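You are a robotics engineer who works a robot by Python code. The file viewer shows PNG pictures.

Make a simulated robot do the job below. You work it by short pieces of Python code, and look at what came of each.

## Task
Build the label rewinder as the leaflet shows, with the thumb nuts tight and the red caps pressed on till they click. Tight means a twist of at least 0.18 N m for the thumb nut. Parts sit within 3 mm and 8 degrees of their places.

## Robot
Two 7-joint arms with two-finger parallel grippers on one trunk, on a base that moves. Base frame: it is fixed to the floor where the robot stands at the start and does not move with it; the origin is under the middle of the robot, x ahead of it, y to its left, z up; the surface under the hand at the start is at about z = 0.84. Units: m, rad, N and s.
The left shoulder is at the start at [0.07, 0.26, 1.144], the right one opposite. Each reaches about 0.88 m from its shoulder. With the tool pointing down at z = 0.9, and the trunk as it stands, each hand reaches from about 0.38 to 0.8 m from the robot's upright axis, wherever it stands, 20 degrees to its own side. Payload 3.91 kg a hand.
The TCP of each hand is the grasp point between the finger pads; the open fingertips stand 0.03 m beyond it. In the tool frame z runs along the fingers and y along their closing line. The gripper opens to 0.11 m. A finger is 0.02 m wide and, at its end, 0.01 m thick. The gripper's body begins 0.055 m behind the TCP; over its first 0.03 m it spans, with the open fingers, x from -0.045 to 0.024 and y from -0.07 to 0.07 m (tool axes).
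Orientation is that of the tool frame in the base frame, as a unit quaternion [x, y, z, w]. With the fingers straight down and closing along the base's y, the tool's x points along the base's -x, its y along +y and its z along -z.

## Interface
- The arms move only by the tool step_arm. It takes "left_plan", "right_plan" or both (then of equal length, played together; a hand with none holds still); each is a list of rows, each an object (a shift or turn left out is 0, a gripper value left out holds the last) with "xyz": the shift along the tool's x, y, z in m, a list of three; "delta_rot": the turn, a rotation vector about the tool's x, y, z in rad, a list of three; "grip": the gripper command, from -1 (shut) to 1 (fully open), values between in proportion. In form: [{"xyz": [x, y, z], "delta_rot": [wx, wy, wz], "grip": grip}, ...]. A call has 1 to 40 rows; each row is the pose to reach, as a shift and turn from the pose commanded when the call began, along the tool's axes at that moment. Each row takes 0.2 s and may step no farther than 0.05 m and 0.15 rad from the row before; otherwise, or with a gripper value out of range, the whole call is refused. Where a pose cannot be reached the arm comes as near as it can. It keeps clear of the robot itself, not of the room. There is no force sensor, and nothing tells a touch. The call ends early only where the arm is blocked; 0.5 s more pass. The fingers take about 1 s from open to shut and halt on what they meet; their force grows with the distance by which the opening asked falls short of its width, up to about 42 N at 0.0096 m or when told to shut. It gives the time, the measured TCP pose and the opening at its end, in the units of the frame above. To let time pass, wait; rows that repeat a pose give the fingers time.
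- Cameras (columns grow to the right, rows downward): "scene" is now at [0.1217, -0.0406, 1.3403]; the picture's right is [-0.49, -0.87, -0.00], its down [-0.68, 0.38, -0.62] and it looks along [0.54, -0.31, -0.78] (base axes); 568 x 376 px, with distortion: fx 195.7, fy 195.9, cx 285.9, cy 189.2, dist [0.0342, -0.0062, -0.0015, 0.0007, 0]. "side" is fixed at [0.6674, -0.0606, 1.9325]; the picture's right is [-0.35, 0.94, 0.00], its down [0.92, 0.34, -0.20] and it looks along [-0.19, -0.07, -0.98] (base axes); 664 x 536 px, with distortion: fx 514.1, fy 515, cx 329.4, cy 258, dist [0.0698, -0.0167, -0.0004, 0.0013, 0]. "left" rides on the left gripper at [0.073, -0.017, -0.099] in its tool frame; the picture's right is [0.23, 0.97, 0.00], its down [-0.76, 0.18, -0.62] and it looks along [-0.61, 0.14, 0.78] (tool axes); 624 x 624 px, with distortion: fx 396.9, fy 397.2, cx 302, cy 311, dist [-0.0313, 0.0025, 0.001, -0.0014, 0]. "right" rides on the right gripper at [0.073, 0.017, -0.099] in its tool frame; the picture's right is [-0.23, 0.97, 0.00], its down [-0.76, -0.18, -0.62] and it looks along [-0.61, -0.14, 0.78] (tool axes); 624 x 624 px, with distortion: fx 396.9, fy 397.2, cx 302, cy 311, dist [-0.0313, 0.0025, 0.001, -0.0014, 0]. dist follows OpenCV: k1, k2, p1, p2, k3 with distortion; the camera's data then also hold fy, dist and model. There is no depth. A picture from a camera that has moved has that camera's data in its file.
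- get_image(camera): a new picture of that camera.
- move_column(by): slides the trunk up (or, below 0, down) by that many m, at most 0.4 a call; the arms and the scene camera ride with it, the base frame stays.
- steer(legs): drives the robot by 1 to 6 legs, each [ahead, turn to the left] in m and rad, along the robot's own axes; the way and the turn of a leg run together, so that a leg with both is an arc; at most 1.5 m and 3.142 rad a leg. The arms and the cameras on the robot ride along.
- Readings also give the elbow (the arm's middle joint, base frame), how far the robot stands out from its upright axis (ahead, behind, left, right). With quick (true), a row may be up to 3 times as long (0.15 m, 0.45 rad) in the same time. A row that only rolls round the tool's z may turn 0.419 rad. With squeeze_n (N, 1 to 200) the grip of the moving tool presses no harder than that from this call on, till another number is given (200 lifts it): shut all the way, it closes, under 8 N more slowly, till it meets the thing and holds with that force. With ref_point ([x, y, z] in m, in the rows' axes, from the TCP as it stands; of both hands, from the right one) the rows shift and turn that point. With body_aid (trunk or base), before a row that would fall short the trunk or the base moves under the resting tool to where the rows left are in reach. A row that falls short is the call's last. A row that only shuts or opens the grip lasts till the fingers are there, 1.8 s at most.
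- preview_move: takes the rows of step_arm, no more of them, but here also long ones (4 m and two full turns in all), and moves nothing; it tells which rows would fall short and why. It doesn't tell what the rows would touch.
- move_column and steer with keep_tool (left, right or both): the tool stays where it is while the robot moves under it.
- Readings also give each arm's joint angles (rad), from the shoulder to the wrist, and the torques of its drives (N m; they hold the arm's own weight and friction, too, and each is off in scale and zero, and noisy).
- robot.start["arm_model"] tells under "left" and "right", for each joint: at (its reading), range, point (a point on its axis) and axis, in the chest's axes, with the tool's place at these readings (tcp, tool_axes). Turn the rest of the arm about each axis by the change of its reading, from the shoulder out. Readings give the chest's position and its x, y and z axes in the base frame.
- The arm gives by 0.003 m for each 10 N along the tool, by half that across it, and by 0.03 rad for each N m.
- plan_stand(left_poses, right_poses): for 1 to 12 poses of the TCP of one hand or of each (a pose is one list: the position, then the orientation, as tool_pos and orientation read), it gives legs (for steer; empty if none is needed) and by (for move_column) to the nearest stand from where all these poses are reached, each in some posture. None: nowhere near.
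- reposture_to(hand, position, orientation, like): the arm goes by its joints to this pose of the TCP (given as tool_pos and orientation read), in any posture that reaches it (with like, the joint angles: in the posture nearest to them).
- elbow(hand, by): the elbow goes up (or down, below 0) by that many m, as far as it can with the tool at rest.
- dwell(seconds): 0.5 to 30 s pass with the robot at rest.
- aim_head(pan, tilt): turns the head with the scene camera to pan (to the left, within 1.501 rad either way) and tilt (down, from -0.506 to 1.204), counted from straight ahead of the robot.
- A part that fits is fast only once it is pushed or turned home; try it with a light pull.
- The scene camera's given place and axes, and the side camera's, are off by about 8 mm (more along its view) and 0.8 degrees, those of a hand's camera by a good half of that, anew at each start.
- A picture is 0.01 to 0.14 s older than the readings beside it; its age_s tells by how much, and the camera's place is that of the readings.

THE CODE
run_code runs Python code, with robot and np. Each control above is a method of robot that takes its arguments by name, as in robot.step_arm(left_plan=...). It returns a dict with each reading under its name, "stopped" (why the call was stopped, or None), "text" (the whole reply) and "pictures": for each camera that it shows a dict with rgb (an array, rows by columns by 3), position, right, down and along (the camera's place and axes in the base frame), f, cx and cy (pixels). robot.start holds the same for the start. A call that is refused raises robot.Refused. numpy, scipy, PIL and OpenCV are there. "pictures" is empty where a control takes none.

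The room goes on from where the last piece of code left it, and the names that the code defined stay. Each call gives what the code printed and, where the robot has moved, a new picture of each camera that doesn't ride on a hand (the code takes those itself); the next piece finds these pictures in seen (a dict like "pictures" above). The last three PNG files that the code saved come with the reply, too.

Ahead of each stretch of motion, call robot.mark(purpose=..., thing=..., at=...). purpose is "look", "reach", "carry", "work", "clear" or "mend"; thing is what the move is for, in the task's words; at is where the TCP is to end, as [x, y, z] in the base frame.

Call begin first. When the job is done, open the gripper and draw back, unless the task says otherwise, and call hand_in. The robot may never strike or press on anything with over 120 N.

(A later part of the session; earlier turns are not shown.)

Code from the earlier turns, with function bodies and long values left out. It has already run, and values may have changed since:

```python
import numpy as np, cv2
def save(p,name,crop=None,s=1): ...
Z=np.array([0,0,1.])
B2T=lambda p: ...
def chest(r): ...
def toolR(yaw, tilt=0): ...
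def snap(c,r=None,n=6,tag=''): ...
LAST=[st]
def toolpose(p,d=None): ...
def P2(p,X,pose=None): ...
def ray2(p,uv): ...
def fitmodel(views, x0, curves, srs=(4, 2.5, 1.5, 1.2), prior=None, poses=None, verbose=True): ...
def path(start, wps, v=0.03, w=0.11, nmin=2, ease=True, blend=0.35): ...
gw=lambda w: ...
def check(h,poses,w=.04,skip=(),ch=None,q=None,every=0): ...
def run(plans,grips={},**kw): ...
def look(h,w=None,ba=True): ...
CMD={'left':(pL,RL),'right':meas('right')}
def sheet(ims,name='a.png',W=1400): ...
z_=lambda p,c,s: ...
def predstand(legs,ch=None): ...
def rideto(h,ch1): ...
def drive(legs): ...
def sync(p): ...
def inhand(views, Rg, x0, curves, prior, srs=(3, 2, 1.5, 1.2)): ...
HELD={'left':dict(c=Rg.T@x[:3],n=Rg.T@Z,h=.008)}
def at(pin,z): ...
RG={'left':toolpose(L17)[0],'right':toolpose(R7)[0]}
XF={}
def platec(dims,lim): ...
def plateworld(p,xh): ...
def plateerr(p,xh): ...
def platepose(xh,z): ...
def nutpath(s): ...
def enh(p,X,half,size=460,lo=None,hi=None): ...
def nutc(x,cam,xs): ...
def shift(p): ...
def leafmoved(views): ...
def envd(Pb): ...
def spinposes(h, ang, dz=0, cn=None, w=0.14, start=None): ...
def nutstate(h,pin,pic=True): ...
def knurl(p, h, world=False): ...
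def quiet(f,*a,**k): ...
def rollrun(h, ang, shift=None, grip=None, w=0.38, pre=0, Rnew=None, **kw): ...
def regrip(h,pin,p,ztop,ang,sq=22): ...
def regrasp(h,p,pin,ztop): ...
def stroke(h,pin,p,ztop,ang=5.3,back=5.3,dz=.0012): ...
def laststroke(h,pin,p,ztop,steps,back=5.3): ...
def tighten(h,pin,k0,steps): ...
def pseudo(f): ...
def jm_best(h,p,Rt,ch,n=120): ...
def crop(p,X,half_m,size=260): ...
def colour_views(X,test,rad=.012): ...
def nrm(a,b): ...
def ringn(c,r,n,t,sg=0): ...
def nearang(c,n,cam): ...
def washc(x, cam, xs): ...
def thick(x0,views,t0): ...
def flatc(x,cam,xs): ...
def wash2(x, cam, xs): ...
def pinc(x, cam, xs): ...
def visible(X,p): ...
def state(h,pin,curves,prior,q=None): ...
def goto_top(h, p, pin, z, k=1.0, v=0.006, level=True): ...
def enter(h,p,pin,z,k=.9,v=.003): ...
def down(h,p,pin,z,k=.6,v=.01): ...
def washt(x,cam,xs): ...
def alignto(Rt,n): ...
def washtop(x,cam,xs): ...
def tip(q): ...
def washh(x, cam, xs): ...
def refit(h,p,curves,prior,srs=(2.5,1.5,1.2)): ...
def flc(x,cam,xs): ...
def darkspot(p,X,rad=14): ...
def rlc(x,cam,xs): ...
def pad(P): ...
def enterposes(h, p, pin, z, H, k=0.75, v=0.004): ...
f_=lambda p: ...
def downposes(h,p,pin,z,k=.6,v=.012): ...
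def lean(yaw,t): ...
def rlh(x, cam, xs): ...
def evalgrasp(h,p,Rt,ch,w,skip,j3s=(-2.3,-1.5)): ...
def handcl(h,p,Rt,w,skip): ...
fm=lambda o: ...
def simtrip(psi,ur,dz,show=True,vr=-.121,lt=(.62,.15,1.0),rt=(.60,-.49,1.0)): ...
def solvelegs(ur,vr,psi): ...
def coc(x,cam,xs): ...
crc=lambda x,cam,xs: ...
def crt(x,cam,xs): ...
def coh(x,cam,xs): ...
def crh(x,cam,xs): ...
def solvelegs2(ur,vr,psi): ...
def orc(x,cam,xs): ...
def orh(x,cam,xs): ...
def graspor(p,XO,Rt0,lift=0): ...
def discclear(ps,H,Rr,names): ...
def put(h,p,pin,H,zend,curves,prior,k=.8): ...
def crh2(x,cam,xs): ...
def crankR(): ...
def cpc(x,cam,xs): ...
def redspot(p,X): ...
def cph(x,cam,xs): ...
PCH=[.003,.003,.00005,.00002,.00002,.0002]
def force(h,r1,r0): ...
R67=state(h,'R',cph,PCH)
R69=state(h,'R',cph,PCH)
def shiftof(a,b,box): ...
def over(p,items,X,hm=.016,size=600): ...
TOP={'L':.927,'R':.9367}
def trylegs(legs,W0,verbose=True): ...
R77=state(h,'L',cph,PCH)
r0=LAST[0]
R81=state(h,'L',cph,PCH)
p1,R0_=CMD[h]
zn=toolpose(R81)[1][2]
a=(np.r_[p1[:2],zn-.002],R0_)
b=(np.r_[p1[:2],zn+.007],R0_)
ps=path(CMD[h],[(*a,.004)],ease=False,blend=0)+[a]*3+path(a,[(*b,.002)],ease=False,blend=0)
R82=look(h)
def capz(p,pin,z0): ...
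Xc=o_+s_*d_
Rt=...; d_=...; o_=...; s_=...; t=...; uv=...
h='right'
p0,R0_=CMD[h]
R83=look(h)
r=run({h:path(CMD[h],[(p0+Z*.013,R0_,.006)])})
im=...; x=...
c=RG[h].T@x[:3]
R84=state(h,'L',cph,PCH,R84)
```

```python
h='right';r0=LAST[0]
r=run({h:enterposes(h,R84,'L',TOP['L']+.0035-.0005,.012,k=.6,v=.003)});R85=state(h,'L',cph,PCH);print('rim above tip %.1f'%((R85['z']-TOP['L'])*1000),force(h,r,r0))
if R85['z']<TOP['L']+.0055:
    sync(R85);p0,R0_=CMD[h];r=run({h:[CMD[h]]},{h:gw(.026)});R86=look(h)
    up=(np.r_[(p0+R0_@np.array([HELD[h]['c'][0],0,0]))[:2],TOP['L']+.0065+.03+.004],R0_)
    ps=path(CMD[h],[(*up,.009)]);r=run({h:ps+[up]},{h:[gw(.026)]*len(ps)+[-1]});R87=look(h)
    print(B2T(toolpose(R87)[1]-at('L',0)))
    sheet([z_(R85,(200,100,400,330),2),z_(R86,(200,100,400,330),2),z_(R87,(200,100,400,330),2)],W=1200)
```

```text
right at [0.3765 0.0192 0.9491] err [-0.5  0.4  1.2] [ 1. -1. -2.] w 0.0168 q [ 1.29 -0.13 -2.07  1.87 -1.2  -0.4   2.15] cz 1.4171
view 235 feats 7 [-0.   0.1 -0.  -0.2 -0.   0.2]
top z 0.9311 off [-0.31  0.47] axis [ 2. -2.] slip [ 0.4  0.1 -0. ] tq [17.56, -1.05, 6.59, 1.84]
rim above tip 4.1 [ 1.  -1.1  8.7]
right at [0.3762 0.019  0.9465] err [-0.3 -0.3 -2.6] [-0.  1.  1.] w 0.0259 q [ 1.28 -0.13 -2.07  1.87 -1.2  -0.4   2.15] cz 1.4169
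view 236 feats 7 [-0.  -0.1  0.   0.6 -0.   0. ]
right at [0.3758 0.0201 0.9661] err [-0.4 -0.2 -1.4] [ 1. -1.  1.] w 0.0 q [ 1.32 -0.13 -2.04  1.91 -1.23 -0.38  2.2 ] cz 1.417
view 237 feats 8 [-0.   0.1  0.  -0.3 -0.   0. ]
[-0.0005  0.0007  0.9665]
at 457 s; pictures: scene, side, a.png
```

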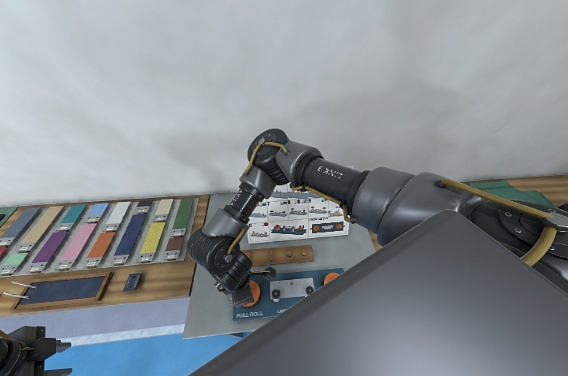

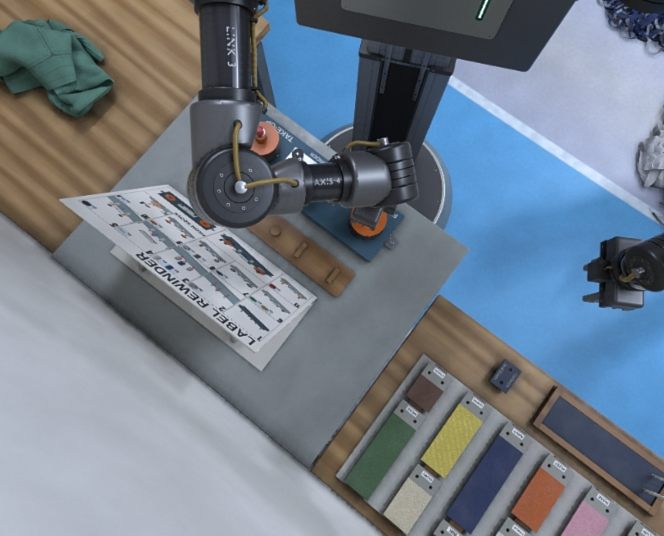

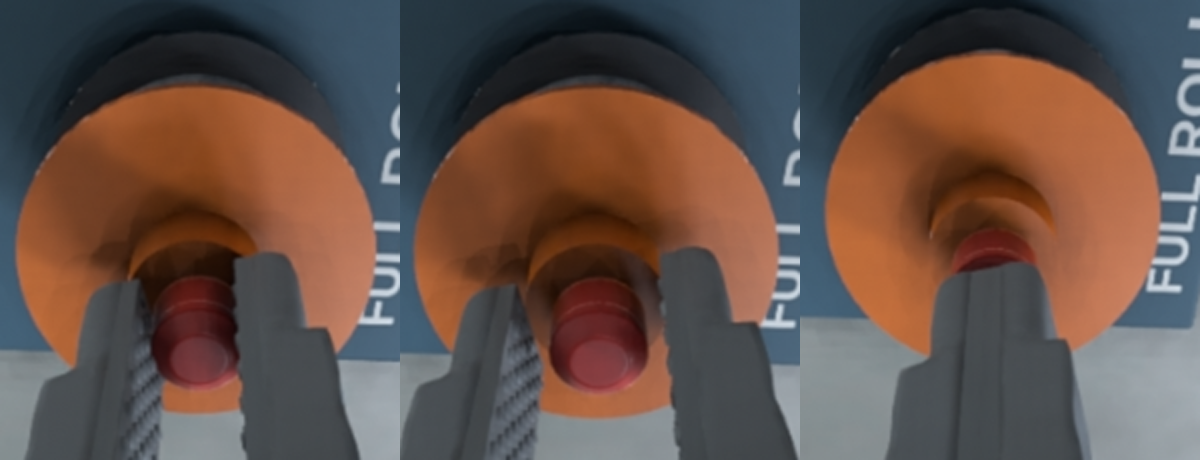

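```python
import inspect
R88=look('right')
print(R88.keys())
Rt,t=toolpose(R88);print(B2T(t),at('L',0.95))
z_(R88,(200,150,420,370),4)
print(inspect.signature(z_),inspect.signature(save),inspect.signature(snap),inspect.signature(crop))
import dis
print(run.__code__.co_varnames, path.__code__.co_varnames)
```

```text
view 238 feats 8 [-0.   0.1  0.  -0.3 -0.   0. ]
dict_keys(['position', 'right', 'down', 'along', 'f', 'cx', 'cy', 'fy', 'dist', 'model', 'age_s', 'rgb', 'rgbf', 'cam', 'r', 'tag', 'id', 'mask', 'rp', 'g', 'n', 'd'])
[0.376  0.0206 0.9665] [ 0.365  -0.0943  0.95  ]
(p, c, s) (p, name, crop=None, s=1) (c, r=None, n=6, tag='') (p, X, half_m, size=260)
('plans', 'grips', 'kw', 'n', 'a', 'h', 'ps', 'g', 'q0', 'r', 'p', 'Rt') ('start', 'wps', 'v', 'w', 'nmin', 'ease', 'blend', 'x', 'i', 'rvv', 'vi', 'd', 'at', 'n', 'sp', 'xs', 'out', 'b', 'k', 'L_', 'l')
at 457 s; pictures: none, as the robot has not moved
```

```python
im=z_(R88,(150,100,470,420),3)
print(type(im))
try:
    from PIL import Image
    (im if hasattr(im,'save') else Image.fromarray(np.asarray(im).astype(np.uint8))).save('a.png')
except Exception as e: print(e)
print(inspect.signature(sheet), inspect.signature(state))
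print(t, at('L',0.95))
```

```text
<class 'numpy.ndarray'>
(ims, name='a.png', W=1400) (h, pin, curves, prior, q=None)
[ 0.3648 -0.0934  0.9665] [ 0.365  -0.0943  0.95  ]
at 457 s; pictures: a.png
```

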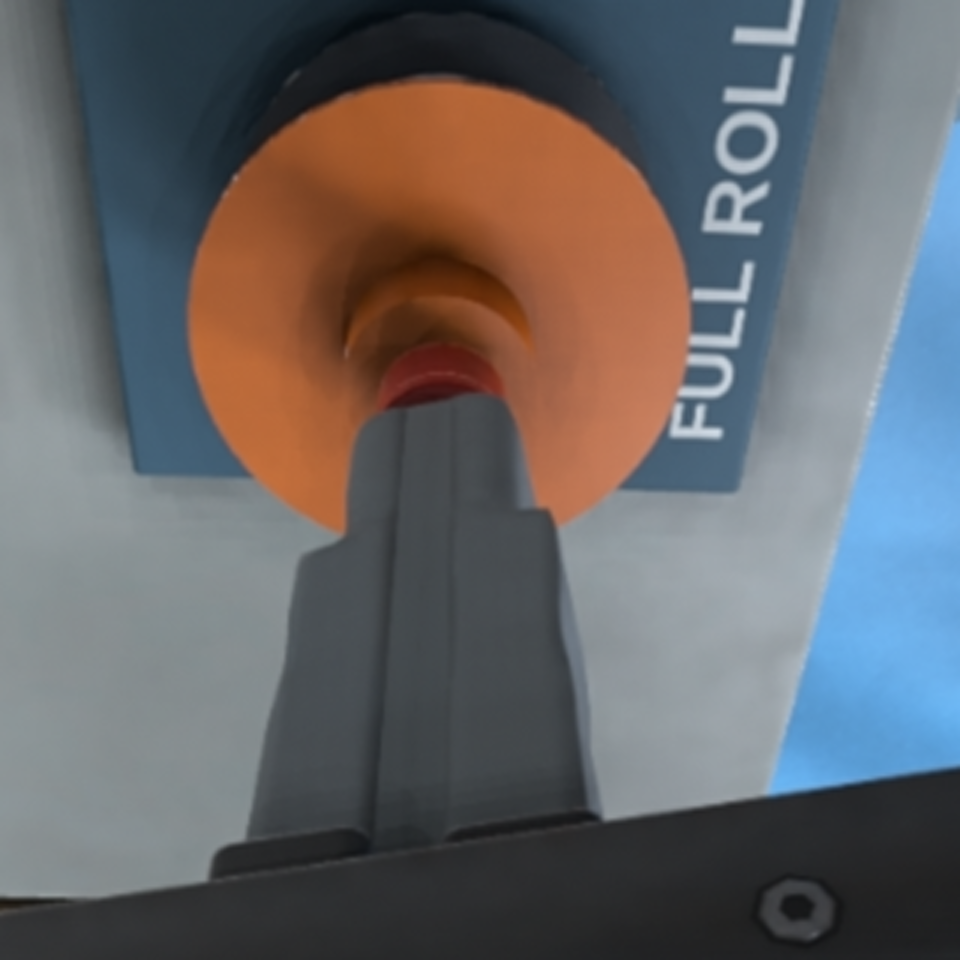

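```python
h='right'
p0,R0=CMD[h][0].copy(),CMD[h][1].copy()
r00=LAST[0]
robot.mark(purpose='work',thing='red cap on the FULL ROLL pin (press till it clicks)',at=[0.365,-0.094,0.961])
log=[]
def pz(dz,n=2):
    a=CMD[h][0].copy();b=p0+np.array([0,0,-dz])
    ps=[(a+(b-a)*(i+1)/n,R0) for i in range(n)]
    r=run({h:ps},{h:-1})
    r=LAST[0]
    print('cmd',round(dz*1000,1),'pos',r['right_tool_pos'],'F',force(h,r,r00),r['stopped'])
    return r
r1=pz(0.009,4)
R89=look('right');print(toolpose(R89)[1])
```

```text
right at [0.375  0.0205 0.9646] err [-1.2  0.2  6.1] [ 1. -1.  1.] w 0.0 q [ 1.31 -0.13 -2.05  1.9  -1.23 -0.38  2.19] cz 1.4174
cmd 9.0 pos [0.3638, -0.0932, 0.9646] F [ 2.  -1.  24.5] None
view 239 feats 9 [-0.  -0.   0.  -0.1 -0.2 -0.1]
[ 0.364  -0.0936  0.9644]
at 458 s; pictures: scene, side
```

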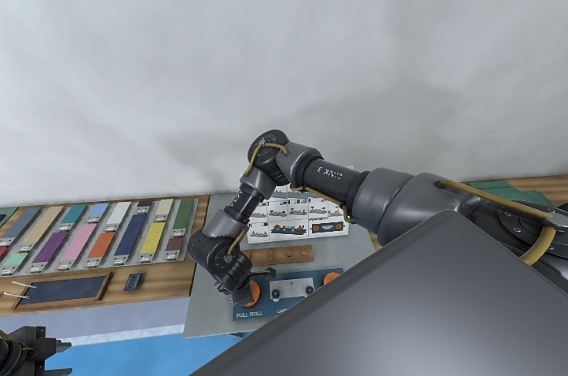

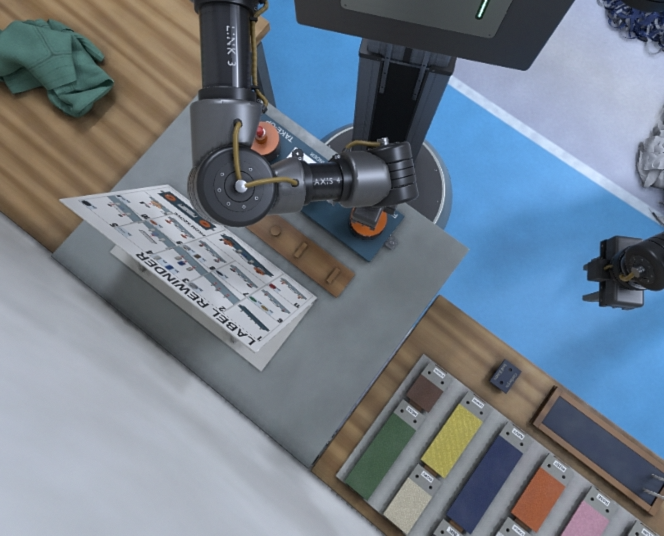

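```python
r2=pz(0.0135,3)
R90=look('right');print(toolpose(R90)[1], shiftof(R89,R90,(262,170,332,212)))
r3=pz(0.018,3)
R91=look('right');print(toolpose(R91)[1], shiftof(R89,R91,(262,170,332,212)))
sheet([z_(x,(240,160,360,280),5) for x in (R88,R89,R90,R91)])
```

```text
right at [0.3749 0.0205 0.9645] err [-1.3  0.2 10.5] [ 4. -1.  1.] w 0.0 q [ 1.31 -0.13 -2.05  1.9  -1.23 -0.39  2.19] cz 1.4173
cmd 13.5 pos [0.3637, -0.0932, 0.9645] F [ 3.9 -0.4 42.2] None
view 240 feats 8 [-0.2 -0.1  0.1  0.1 -0.8 -0.3]
[ 0.364  -0.0938  0.9641] [-0.05  0.03]
right at [0.3748 0.0204 0.9644] err [-1.4  0.  14.9] [ 7. -4.  1.] w 0.0 q [ 1.31 -0.13 -2.05  1.9  -1.23 -0.39  2.19] cz 1.418
cmd 18.0 pos [0.3636, -0.0933, 0.9644] F [ 5.5  0.5 53.2] None
view 241 feats 8 [-0.1 -0.   0.1  0.  -0.7 -0.1]
[ 0.3638 -0.0936  0.9633] [0.01 0.03]
at 460 s; pictures: scene, side, a.png
```

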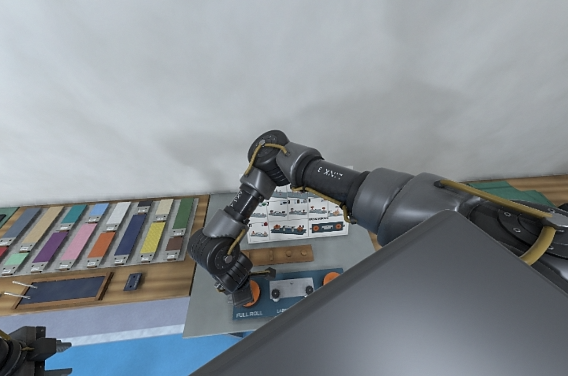

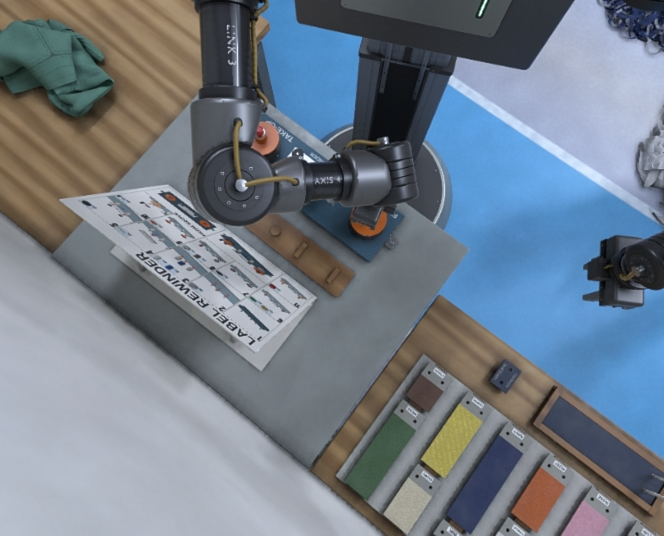

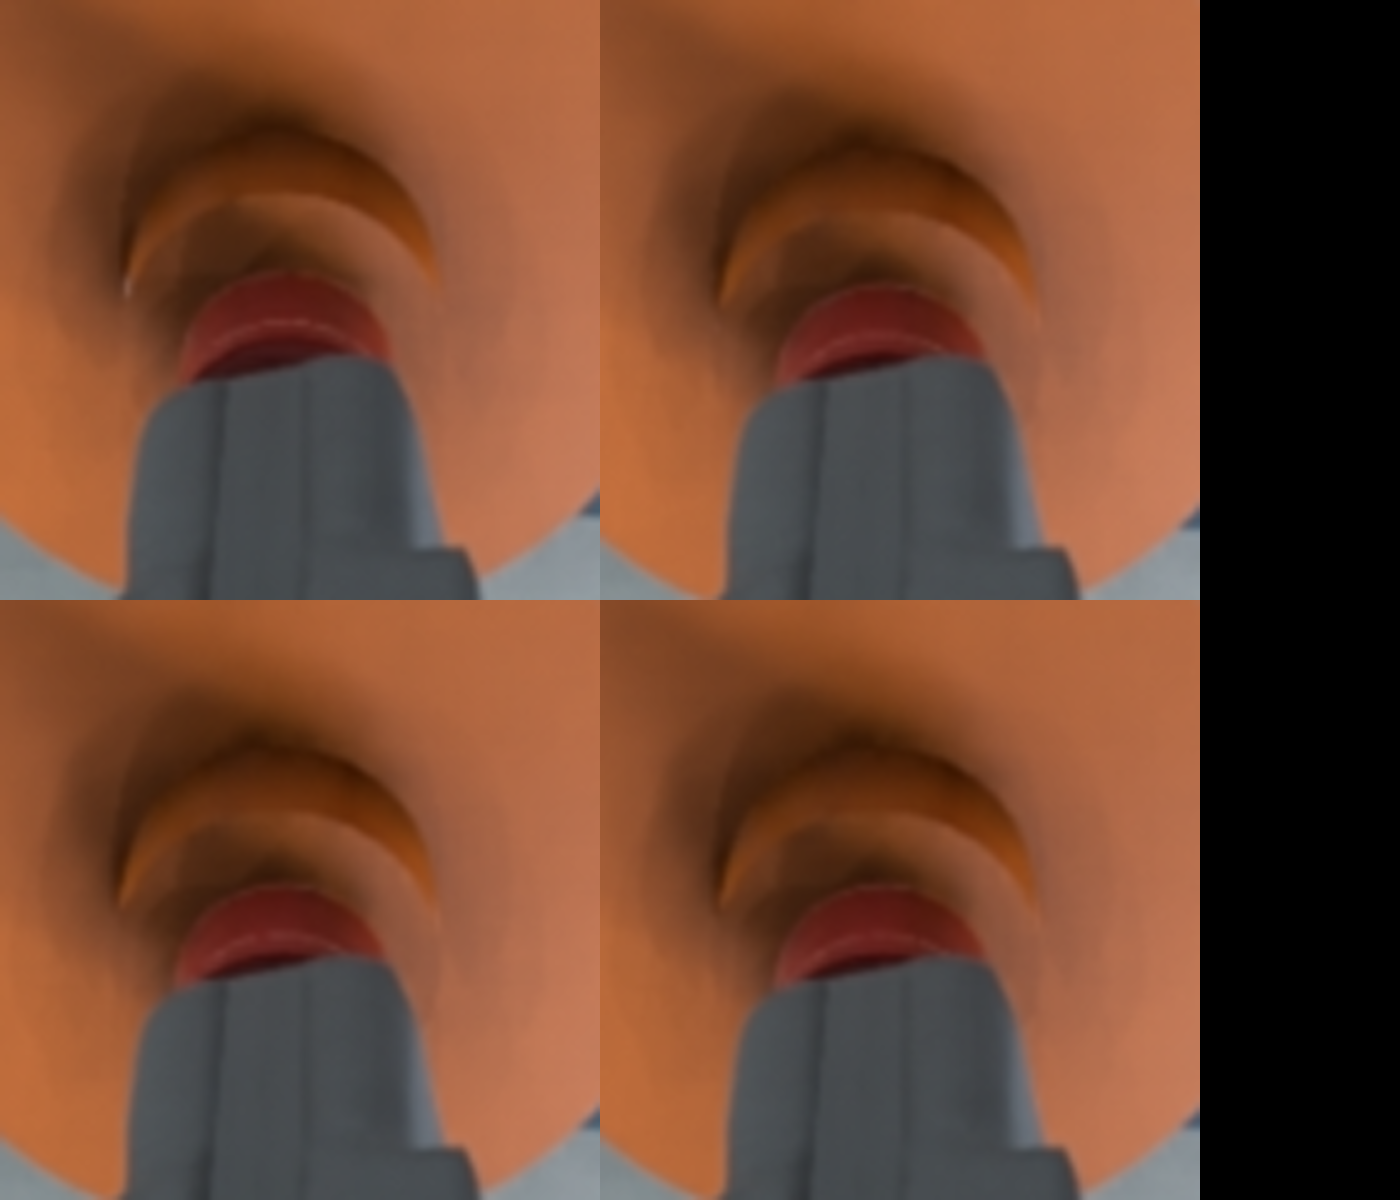

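```python
robot.mark(purpose='reach',thing='red cap on the FULL ROLL pin (light pull check)',at=[0.365,-0.094,0.951])
a=CMD[h][0].copy()
def zz(z): return (np.array([p0[0],p0[1]-0.0004,z]),R0)
ps=[zz(z) for z in (0.956,0.963,0.968,0.970,0.970,0.969,0.966,0.960,0.955,0.9525,0.952)]
g=[-1,-1]+[gw(0.028)]*9
run({h:ps},{h:g})
R92=look('right');print(toolpose(R92)[1]); rA=LAST[0]
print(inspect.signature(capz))
sheet([z_(x,(220,150,380,310),4) for x in (R86,R92)])
```

```text
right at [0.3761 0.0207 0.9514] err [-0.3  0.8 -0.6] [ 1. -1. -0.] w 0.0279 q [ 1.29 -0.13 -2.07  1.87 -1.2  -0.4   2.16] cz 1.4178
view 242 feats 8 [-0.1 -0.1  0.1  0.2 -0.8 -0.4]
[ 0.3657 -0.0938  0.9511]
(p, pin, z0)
at 462 s; pictures: scene, side, a.png
```

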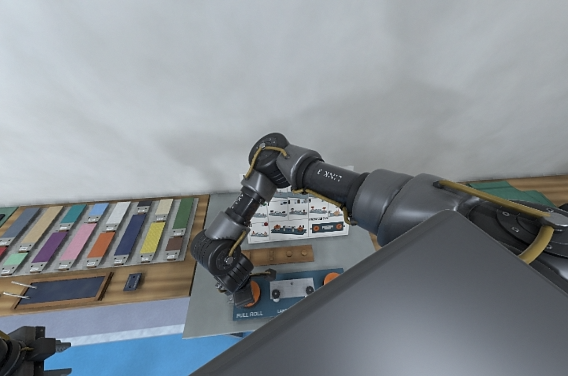

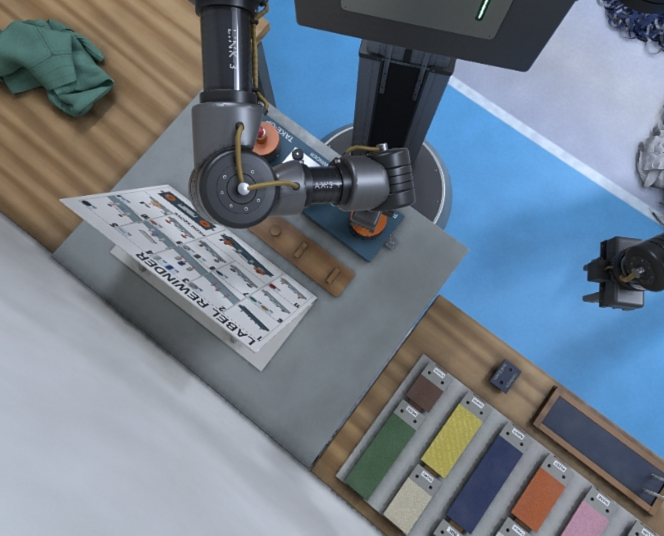

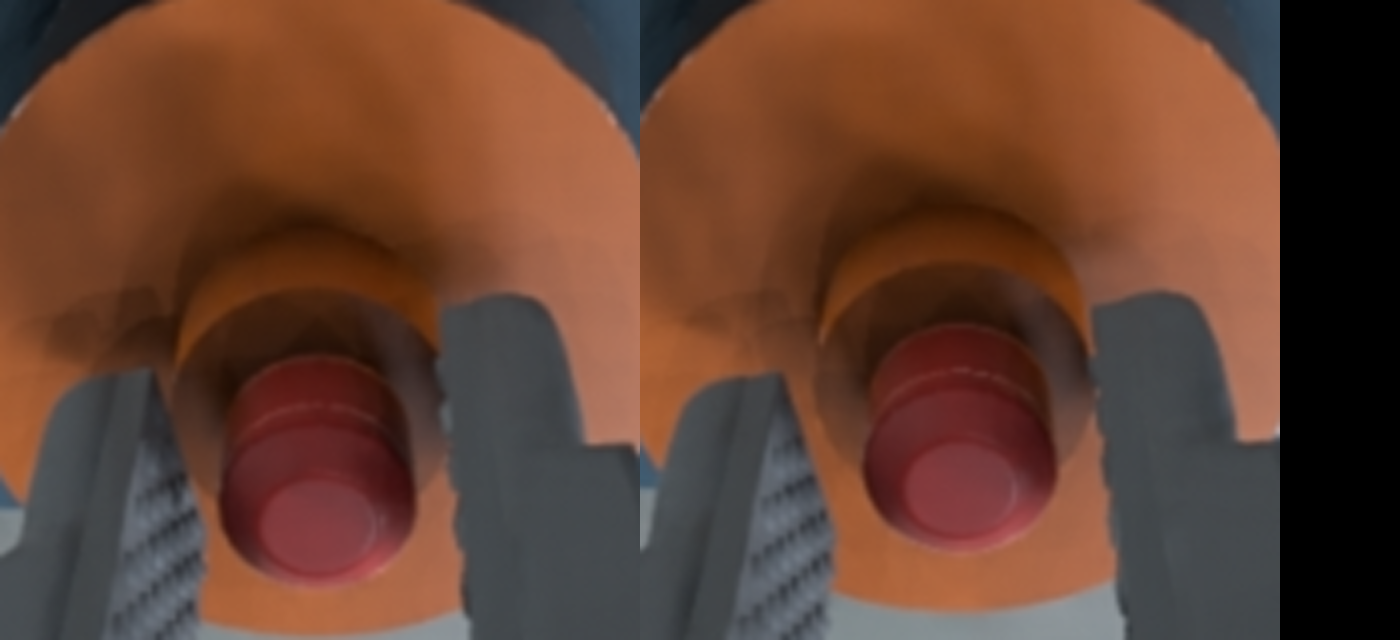

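```python
for x in (R86,R92):
    try: print(capz(x,'L',0.931), toolpose(x)[1])
    except Exception as e: print(e)
robot.mark(purpose='work',thing='red cap on the FULL ROLL pin (light pull check)',at=[0.365,-0.094,0.956])
c=CMD[h]
run({h:[c]},{h:-1},squeeze_n=4)
print(LAST[0]['right_width'])
R93=look('right');rB=LAST[0];print(toolpose(R93)[1],force(h,rB,rA),shiftof(R92,R93,(284,225,312,288)),shiftof(R92,R93,(262,190,332,222)))
sheet([z_(x,(220,150,380,310),4) for x in (R92,R93)])
```

```text
0.9307610332372007 [ 0.3652 -0.0943  0.9467]
0.9306234342815651 [ 0.3657 -0.0938  0.9511]
right at [0.3766 0.0218 0.9497] err [ 0.2  1.9 -2.3] [-5.  2. -2.] w 0.0175 q [ 1.29 -0.13 -2.07  1.87 -1.2  -0.39  2.15] cz 1.4178
0.0175
view 243 feats 8 [-0.1  0.1  0.1 -0.7 -0.7 -0.1]
[ 0.3651 -0.0934  0.9499] [-3.1 -0.2 -1.3] [-1.67  0.91] [-1.59  0.31]
at 464 s; pictures: scene, side, a.png
```

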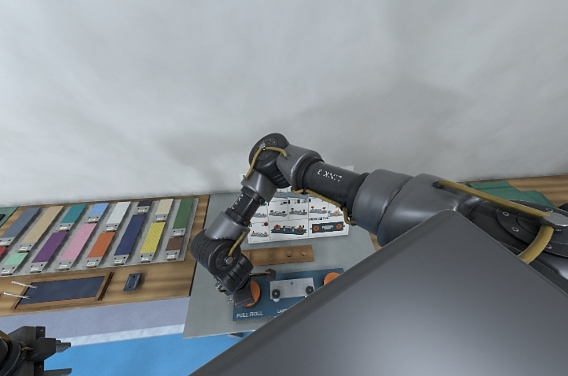

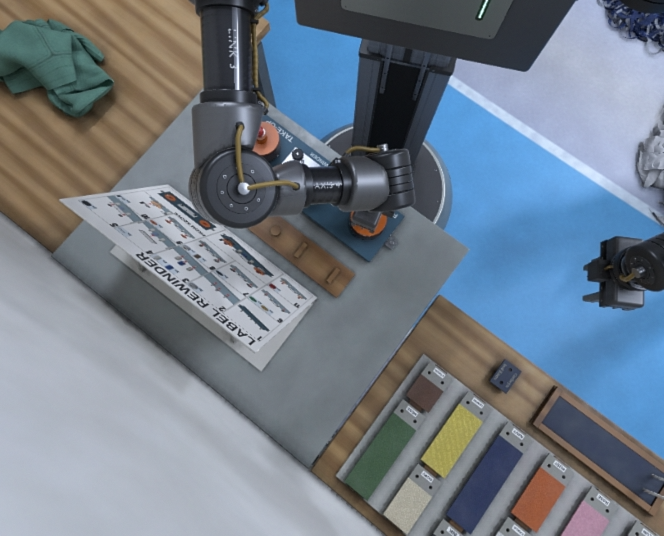

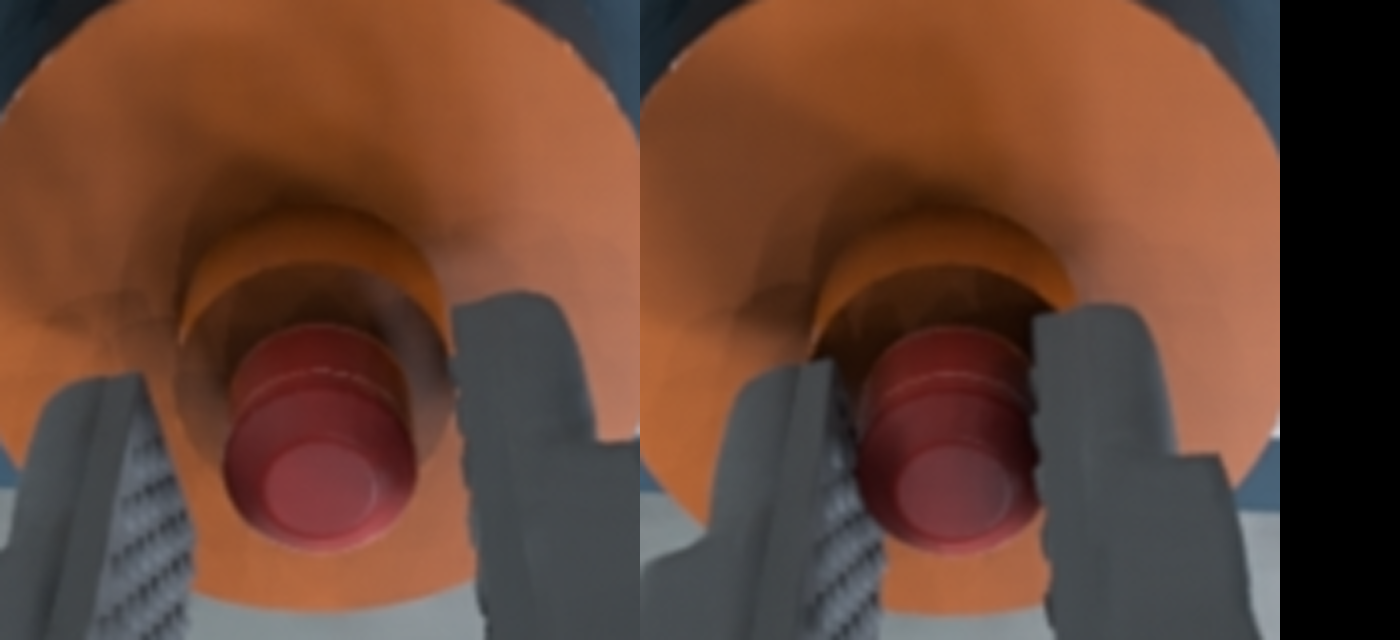

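```python
c0=CMD[h][0].copy()
run({h:[(c0+[0,0,d],R0) for d in (0.002,0.004,0.006)]},{h:-1})
R94=look('right');rC=LAST[0];print(toolpose(R94)[1],force(h,rC,rA),shiftof(R93,R94,(284,225,312,288)),shiftof(R93,R94,(262,190,332,222)))
print(capz(R94,'L',0.931))
sheet([z_(x,(220,150,380,310),4) for x in (R93,R94)])
```

```text
right at [0.3765 0.02   0.9554] err [ 0.2  0.1 -2.6] [-0.  1. -2.] w 0.0175 q [ 1.3  -0.13 -2.06  1.88 -1.21 -0.39  2.17] cz 1.4178
view 244 feats 8 [ 0.   0.1 -0.  -0.3  0.1 -0. ]
[ 0.365  -0.0942  0.9546] [-1.5  1.1 -8.1] [ 0.8  -3.86] [ 0.15 -1.83]
0.9307623555821606
at 465 s; pictures: scene, side, a.png
```

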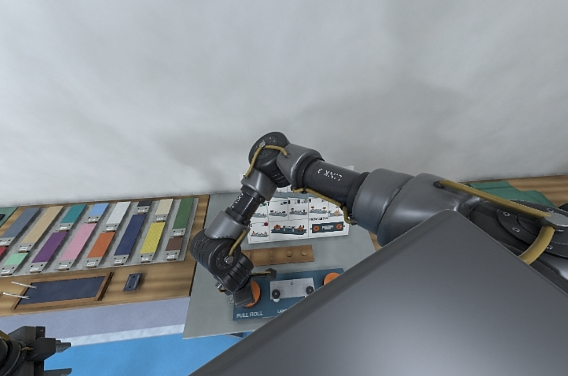

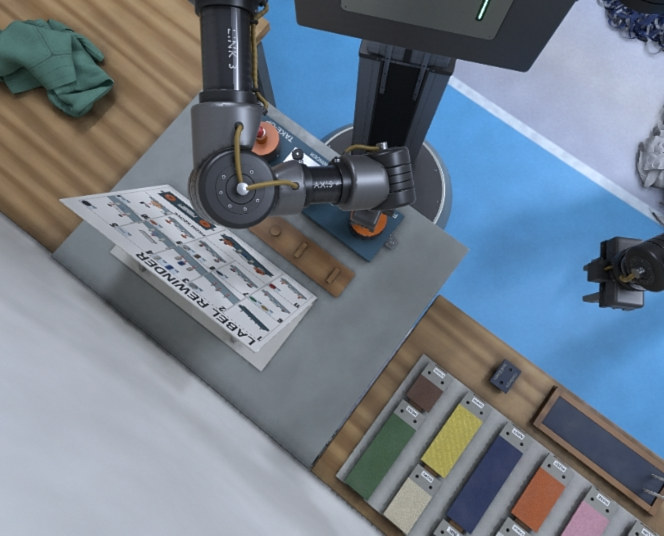

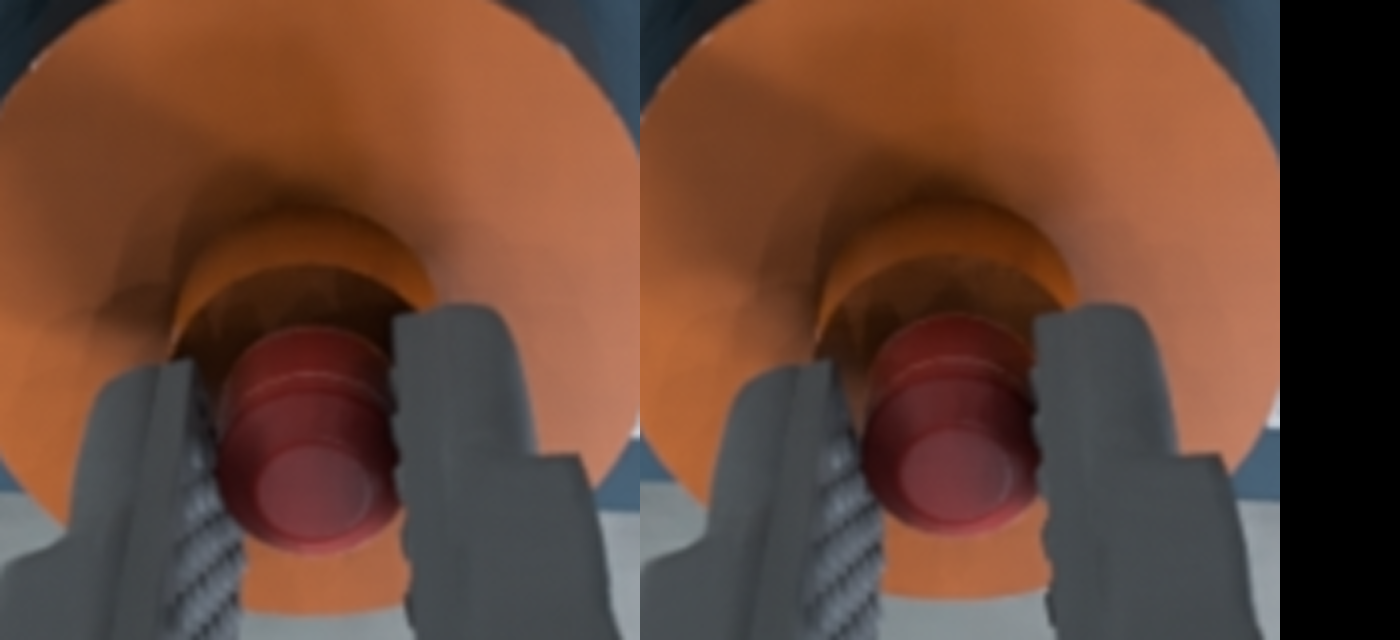

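```python
c0=CMD[h][0].copy()
run({h:[(c0+[0,0,d],R0) for d in (0.0005,0.0015,0.003,0.004)]},{h:-1},squeeze_n=7)
R95=look('right');rD=LAST[0];print(toolpose(R95)[1],force(h,rD,rA),shiftof(R94,R95,(284,222,312,285)),shiftof(R94,R95,(262,188,332,220)))
print(capz(R95,'L',0.931))
sheet([z_(x,(220,150,380,310),4) for x in (R94,R95)])
```

```text
right at [0.3763 0.0194 0.9587] err [-0.  -0.6 -3.3] [ 1.  2. -2.] w 0.0175 q [ 1.31 -0.13 -2.06  1.89 -1.22 -0.39  2.18] cz 1.4165
view 245 feats 7 [-0.   0.1  0.  -0.3 -0.2 -0. ]
[ 0.3649 -0.0943  0.958 ] [ 1.3 -0.1 -7.3] [ 0.39 -4.29] [ 0.12 -2.75]
0.9300696857187534
at 466 s; pictures: scene, side, a.png
```

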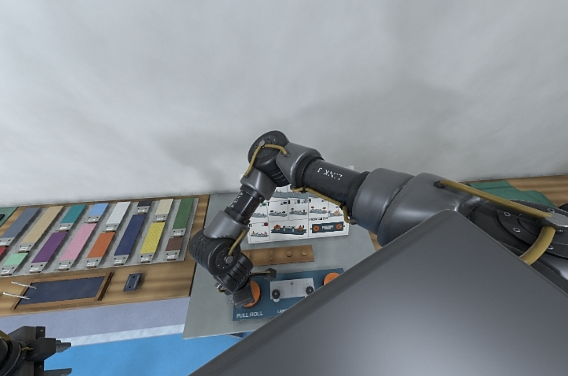

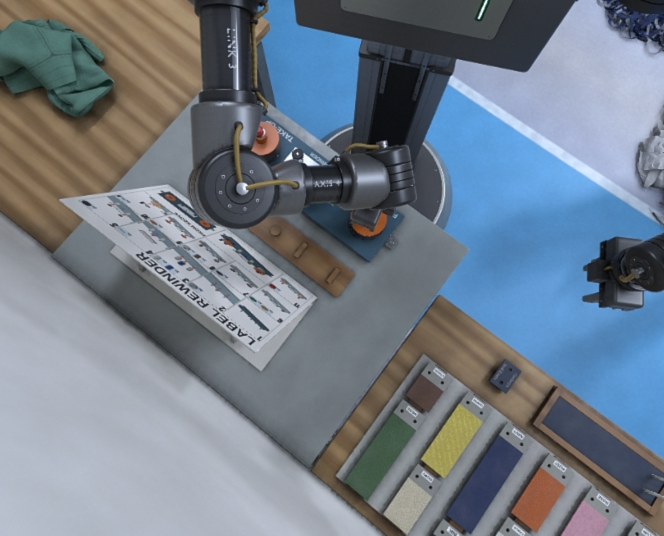

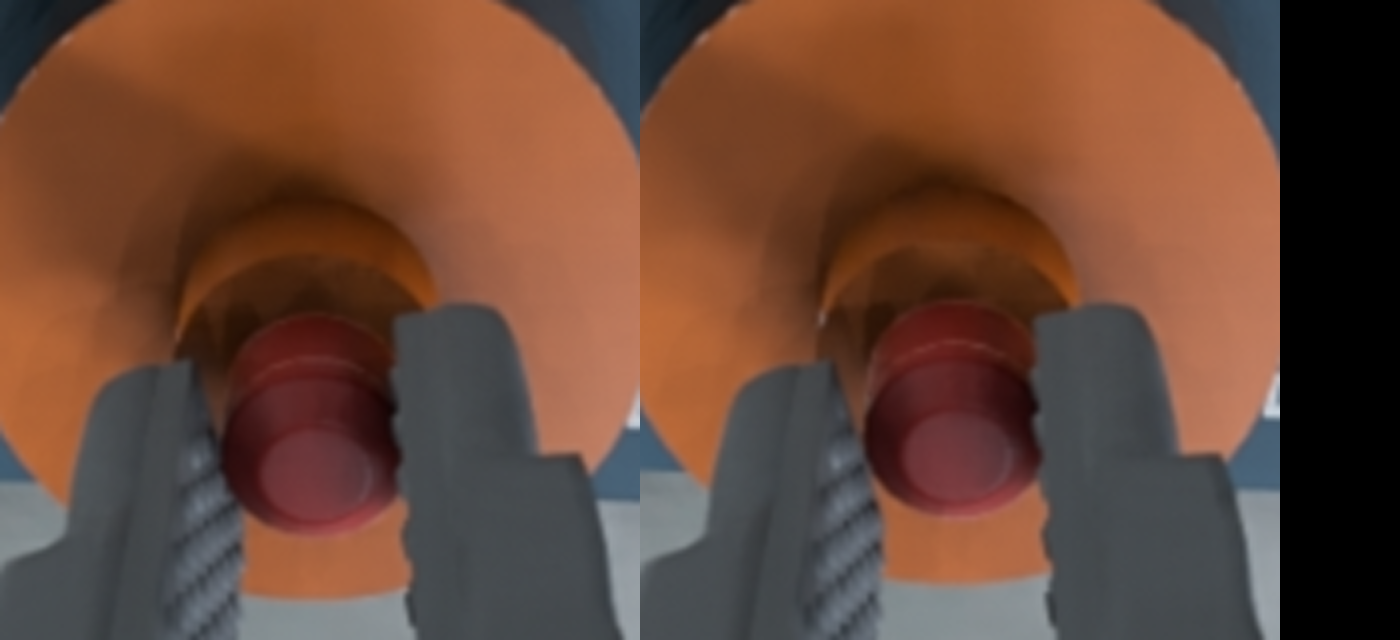

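```python
q0=np.array(LAST[0]['right_joint angles'])
for d in (-0.06,-0.09,-0.12,-0.15):
  for a in (-0.35,-0.5,-0.7):
    ch=predstand([[d,a]]);b=B2T(ch[1])[:2]
    out=[]
    for yaw in (70,90,105):
        m,q=jm_best('right',at('R',0.96),toolR(yaw),ch,40);out.append(round(float(m),2))
    sh=B2T(ch[1]+ch[0]@np.array([0.07,-0.26,0]))[:2]
    print(d,a,b.round(3),'sh dist',np.linalg.norm(sh-[0.377,-0.27]).round(3),out,'legdist',[np.linalg.norm(b-np.array(L)).round(3) for L in ((0.305,0.18),(0.31,-0.425))])
```

```text
-0.06 -0.35 [ 0.044 -0.118] sh dist 0.264 [-1.0, -1.0, 0.0] legdist [np.float64(0.396), np.float64(0.406)]
-0.06 -0.5 [ 0.044 -0.114] sh dist 0.303 [0.26, 0.09, 0.29] legdist [np.float64(0.393), np.float64(0.41)]
-0.06 -0.7 [ 0.044 -0.108] sh dist 0.353 [0.28, 0.18, 0.29] legdist [np.float64(0.389), np.float64(0.414)]
-0.09 -0.35 [ 0.015 -0.125] sh dist 0.293 [0.34, 0.24, 0.3] legdist [np.float64(0.421), np.float64(0.42)]
-0.09 -0.5 [ 0.014 -0.119] sh dist 0.332 [0.24, 0.41, 0.21] legdist [np.float64(0.417), np.float64(0.426)]
-0.09 -0.7 [ 0.014 -0.11 ] sh dist 0.382 [0.35, 0.4, 0.33] legdist [np.float64(0.411), np.float64(0.432)]
-0.12 -0.35 [-0.014 -0.133] sh dist 0.323 [0.15, 0.21, 0.17] legdist [np.float64(0.446), np.float64(0.436)]
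-0.12 -0.5 [-0.015 -0.124] sh dist 0.361 [0.33, 0.21, 0.34] legdist [np.float64(0.441), np.float64(0.443)]
-0.12 -0.7 [-0.015 -0.112] sh dist 0.41 [0.33, 0.28, 0.34] legdist [np.float64(0.433), np.float64(0.451)]
-0.15 -0.35 [-0.042 -0.14 ] sh dist 0.353 [0.39, 0.34, 0.37] legdist [np.float64(0.472), np.float64(0.453)]
-0.15 -0.5 [-0.044 -0.129] sh dist 0.391 [0.32, 0.43, 0.3] legdist [np.float64(0.466), np.float64(0.461)]
-0.15 -0.7 [-0.044 -0.114] sh dist 0.439 [0.39, 0.39, 0.38] legdist [np.float64(0.457), np.float64(0.471)]
at 466 s; pictures: none, as the robot has not moved
```

```python
save_cmd=dict(CMD)
up=(np.array([CMD[h][0][0],CMD[h][0][1],1.005]),R0)
ps_up=path(CMD[h],[up],v=0.02)
print('up');check(h,ps_up,0.03,skip=('pinL',))
for legs in ([[-0.11,-0.55]],[[-0.12,-0.6]],[[-0.10,-0.65]]):
    ch=predstand(legs);ch0=chest(LAST[0]);M=ch[0]@ch0[0].T
    st=(M@(up[0]-ch0[1])+ch[1],M@up[1])
    lf=rideto('left',ch)
    print(legs,'R at',B2T(st[0]).round(3),'L at',B2T(lf[0]).round(3))
    for yaw in (75,90):
        ps=path(st,[(at('R',0.995),toolR(yaw)),(at('R',0.96),toolR(yaw),0.015)])
        check(h,ps,0.03,skip=('pinR','capR','crankR'),ch=ch,q=q0)
```

```text
up
right 5 rows; ikerr 142.3 jm 0.02(j5) hand [420. 193. 203.] arm [257. 149. 151. 131.  78.  90.] {'orLh': 22, 'orL': 36} low 0.9373 q [ 0.91  0.01 -1.52  1.4  -1.45 -0.64  2.98]
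[[-0.11, -0.55]] R at [ 0.293 -0.158  1.005] L at [0.4   0.249 1.021]
right 19 rows; ikerr 123.6 jm 0.02(j7) hand [385. 199. 204.] arm [389. 267. 284. 311. 120. 116.] {'handle': -2, 'orRh': 14} low 0.9299 q [ 1.34  0.22 -2.    1.84 -1.17 -0.34  1.74]
right 21 rows; ikerr 123.5 jm 0.02(j7) hand [378. 197. 198.] arm [390. 268. 286. 311. 120. 116.] {'handle': 0, 'orRh': 14} low 0.9299 q [ 1.33  0.22 -1.97  1.84 -1.2  -0.35  1.47]
[[-0.12, -0.6]] R at [ 0.281 -0.171  1.005] L at [0.408 0.229 1.021]
right 19 rows; ikerr 123.5 jm 0.03(j5) hand [385. 199. 204.] arm [399. 279. 289. 333. 121. 116.] {'handle': -2, 'orRh': 14} low 0.9299 q [ 1.3   0.18 -1.91  1.75 -1.24 -0.33  1.64]
right 22 rows; ikerr 123.6 jm 0.02(j7) hand [378. 197. 198.] arm [401. 278. 290. 333. 119. 116.] {'handle': 0, 'orRh': 14} low 0.9299 q [ 1.34  0.17 -1.96  1.76 -1.18 -0.31  1.4 ]
[[-0.1, -0.65]] R at [ 0.297 -0.181  1.005] L at [0.444 0.213 1.021]
right 20 rows; ikerr 123.6 jm 0.02(j7) hand [385. 199. 204.] arm [387. 264. 274. 331. 119. 116.] {'handle': -2, 'orRh': 14} low 0.9299 q [ 1.31  0.14 -1.94  1.78 -1.22 -0.33  1.66]
right 22 rows; ikerr 123.5 jm 0.02(j7) hand [378. 197. 198.] arm [388. 266. 275. 331. 119. 116.] {'handle': 0, 'orRh': 14} low 0.9299 q [ 1.32  0.14 -1.96  1.78 -1.2  -0.33  1.41]
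at 466 s; pictures: none, as the robot has not moved
```

```python
import types
mine={'R0','p0','q0','h','a','b','c','c0','g','d','up','log','pz','zz','st','lf','r1','r2','r3','rA','rB','rC','rD','M','ch','ch0','sh','out','im','f','ps','ps_up','t','Rt','m','q','yaw','legs','x','r00','save_cmd','L','dis'}
def names(co):
    s=set(co.co_names)
    for k in co.co_consts:
        if isinstance(k,types.CodeType): s|=names(k)
    return s
for k_,v_ in list(globals().items()):
    if isinstance(v_,types.FunctionType):
        n_=names(v_.__code__)&mine
        if n_: print(k_,n_)
```

```text
minimize {'x'}
zz {'p0', 'R0'}
fkb {'R0'}
ikall {'R0'}
toolR {'R0'}
BA {'L'}
fitmodel {'x'}
leafmoved {'x'}
pseudo {'dis'}
tip {'h', 'ch'}
solvelegs {'x'}
solvelegs2 {'x'}
graspor {'h'}
discclear {'h'}
trylegs {'ch0', 'h'}
pz {'p0', 'h', 'R0', 'r00'}
at 466 s; pictures: none, as the robot has not moved
```

```python
Rc_=R0.copy()
R0=np.diag([-1.,1.,-1.])
print(toolR(105).round(3),Rc_.round(3))
up=(np.array([CMD[h][0][0],CMD[h][0][1],1.005]),Rc_)
ps_up=path(CMD[h],[up],v=0.02)
print('up');check(h,ps_up,0.03,skip=('pinL',))
for legs in ([[-0.11,-0.55]],[[-0.12,-0.6]],[[-0.10,-0.65]]):
    ch=predstand(legs);ch0=chest(LAST[0]);M=ch[0]@ch0[0].T
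    st=(M@(up[0]-ch0[1])+ch[1],M@up[1])
    lf=rideto('left',ch)
    print(legs,'R at',B2T(st[0]).round(3),'L at',B2T(lf[0]).round(3))
    for yaw in (75,90):
        ps=path(st,[(at('R',0.995),toolR(yaw)),(at('R',0.96),toolR(yaw),0.015)])
        check(h,ps,0.03,skip=('pinR','capR','crankR'),ch=ch,q=q0)
```

```text
[[-0.044 -0.999  0.   ]
 [-0.999  0.044  0.   ]
 [ 0.     0.    -1.   ]] [[-0.041 -0.999 -0.004]
 [-0.999  0.041  0.002]
 [-0.002  0.004 -1.   ]]
up
right 5 rows; ikerr 0.0 jm 0.19(j5) hand [420. 193. 203.] arm [292. 218. 214. 174. 152. 116.] {'orLh': 22, 'orL': 36} low 0.9373 q [ 1.4  -0.13 -1.99  2.01 -1.28 -0.32  2.3 ]
[[-0.11, -0.55]] R at [ 0.293 -0.158  1.005] L at [0.4   0.249 1.021]
right 10 rows; ikerr 0.1 jm 0.20(j5) hand [420. 190. 193.] arm [401. 286. 290. 330. 145. 122.] {'orRh': 14, 'handle': 21} low 0.9300 q [ 1.38  0.2  -2.06  1.85 -1.11 -0.32  1.76]
right 10 rows; ikerr 0.1 jm 0.20(j5) hand [424. 192. 193.] arm [400. 286. 290. 331. 145. 122.] {'orRh': 14, 'handle': 26} low 0.9300 q [ 1.4   0.19 -2.08  1.86 -1.09 -0.31  1.51]
[[-0.12, -0.6]] R at [ 0.281 -0.171  1.005] L at [0.408 0.229 1.021]
right 9 rows; ikerr 0.1 jm 0.20(j5) hand [420. 190. 193.] arm [405. 284. 290. 349. 145. 122.] {'orRh': 14, 'handle': 21} low 0.9300 q [ 1.39  0.15 -2.05  1.77 -1.1  -0.27  1.69]
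right 9 rows; ikerr 0.1 jm 0.20(j5) hand [424. 192. 193.] arm [406. 285. 290. 349. 145. 122.] {'orRh': 14, 'handle': 26} low 0.9300 q [ 1.4   0.14 -2.08  1.78 -1.08 -0.27  1.44]
[[-0.1, -0.65]] R at [ 0.297 -0.181  1.005] L at [0.444 0.213 1.021]
right 9 rows; ikerr 0.0 jm 0.20(j5) hand [420. 190. 193.] arm [404. 285. 290. 345. 145. 122.] {'orRh': 14, 'handle': 21} low 0.9300 q [ 1.38  0.11 -2.06  1.8  -1.11 -0.29  1.7 ]
right 9 rows; ikerr 0.0 jm 0.20(j5) hand [424. 192. 193.] arm [404. 285. 290. 345. 145. 122.] {'orRh': 14, 'handle': 26} low 0.9300 q [ 1.4   0.1  -2.08  1.8  -1.09 -0.28  1.45]
at 466 s; pictures: none, as the robot has not moved
```

```python
robot.mark(purpose='clear',thing='red cap on the FULL ROLL pin',at=[float(x) for x in up[0]])
cs=CMD[h]
run({h:[cs,cs]+ps_up},{h:gw(0.03)},squeeze_n=200)
R96=look('right');print(capz(R96,'L',0.931))
robot.mark(purpose='reach',thing='red cap on the TAKE-UP pin (light pull check)',at=[float(x) for x in at('R',0.96)])
r=drive([[-0.11,-0.55]])
R97=look('right');print(B2T(toolpose(R97)[1]))
sheet([R96['rgb'],R97['rgb']])
```

```text
right at [0.3752 0.0195 1.0025] err [-1.1 -0.4 -2.5] [ 1.  2. -2.] w 0.03 q [ 1.44 -0.16 -2.04  2.01 -1.22 -0.3   2.3 ] cz 1.4172
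view 246 feats 11 [-0.  -0.2 -0.1  0.7 -0.  -0.1]
0.9301822865985497
None [-0.0077 -0.123 ] -6.8 {'left': array([0.2, 0.7, 1.2]), 'right': array([-1.7,  1. , -3.5])}
view 247 feats 29 [-0.1  0.   0.6 -0.1  0.   0.5]
[ 0.2901 -0.1572  1.0024]
at 471 s; pictures: scene, side, a.png
```

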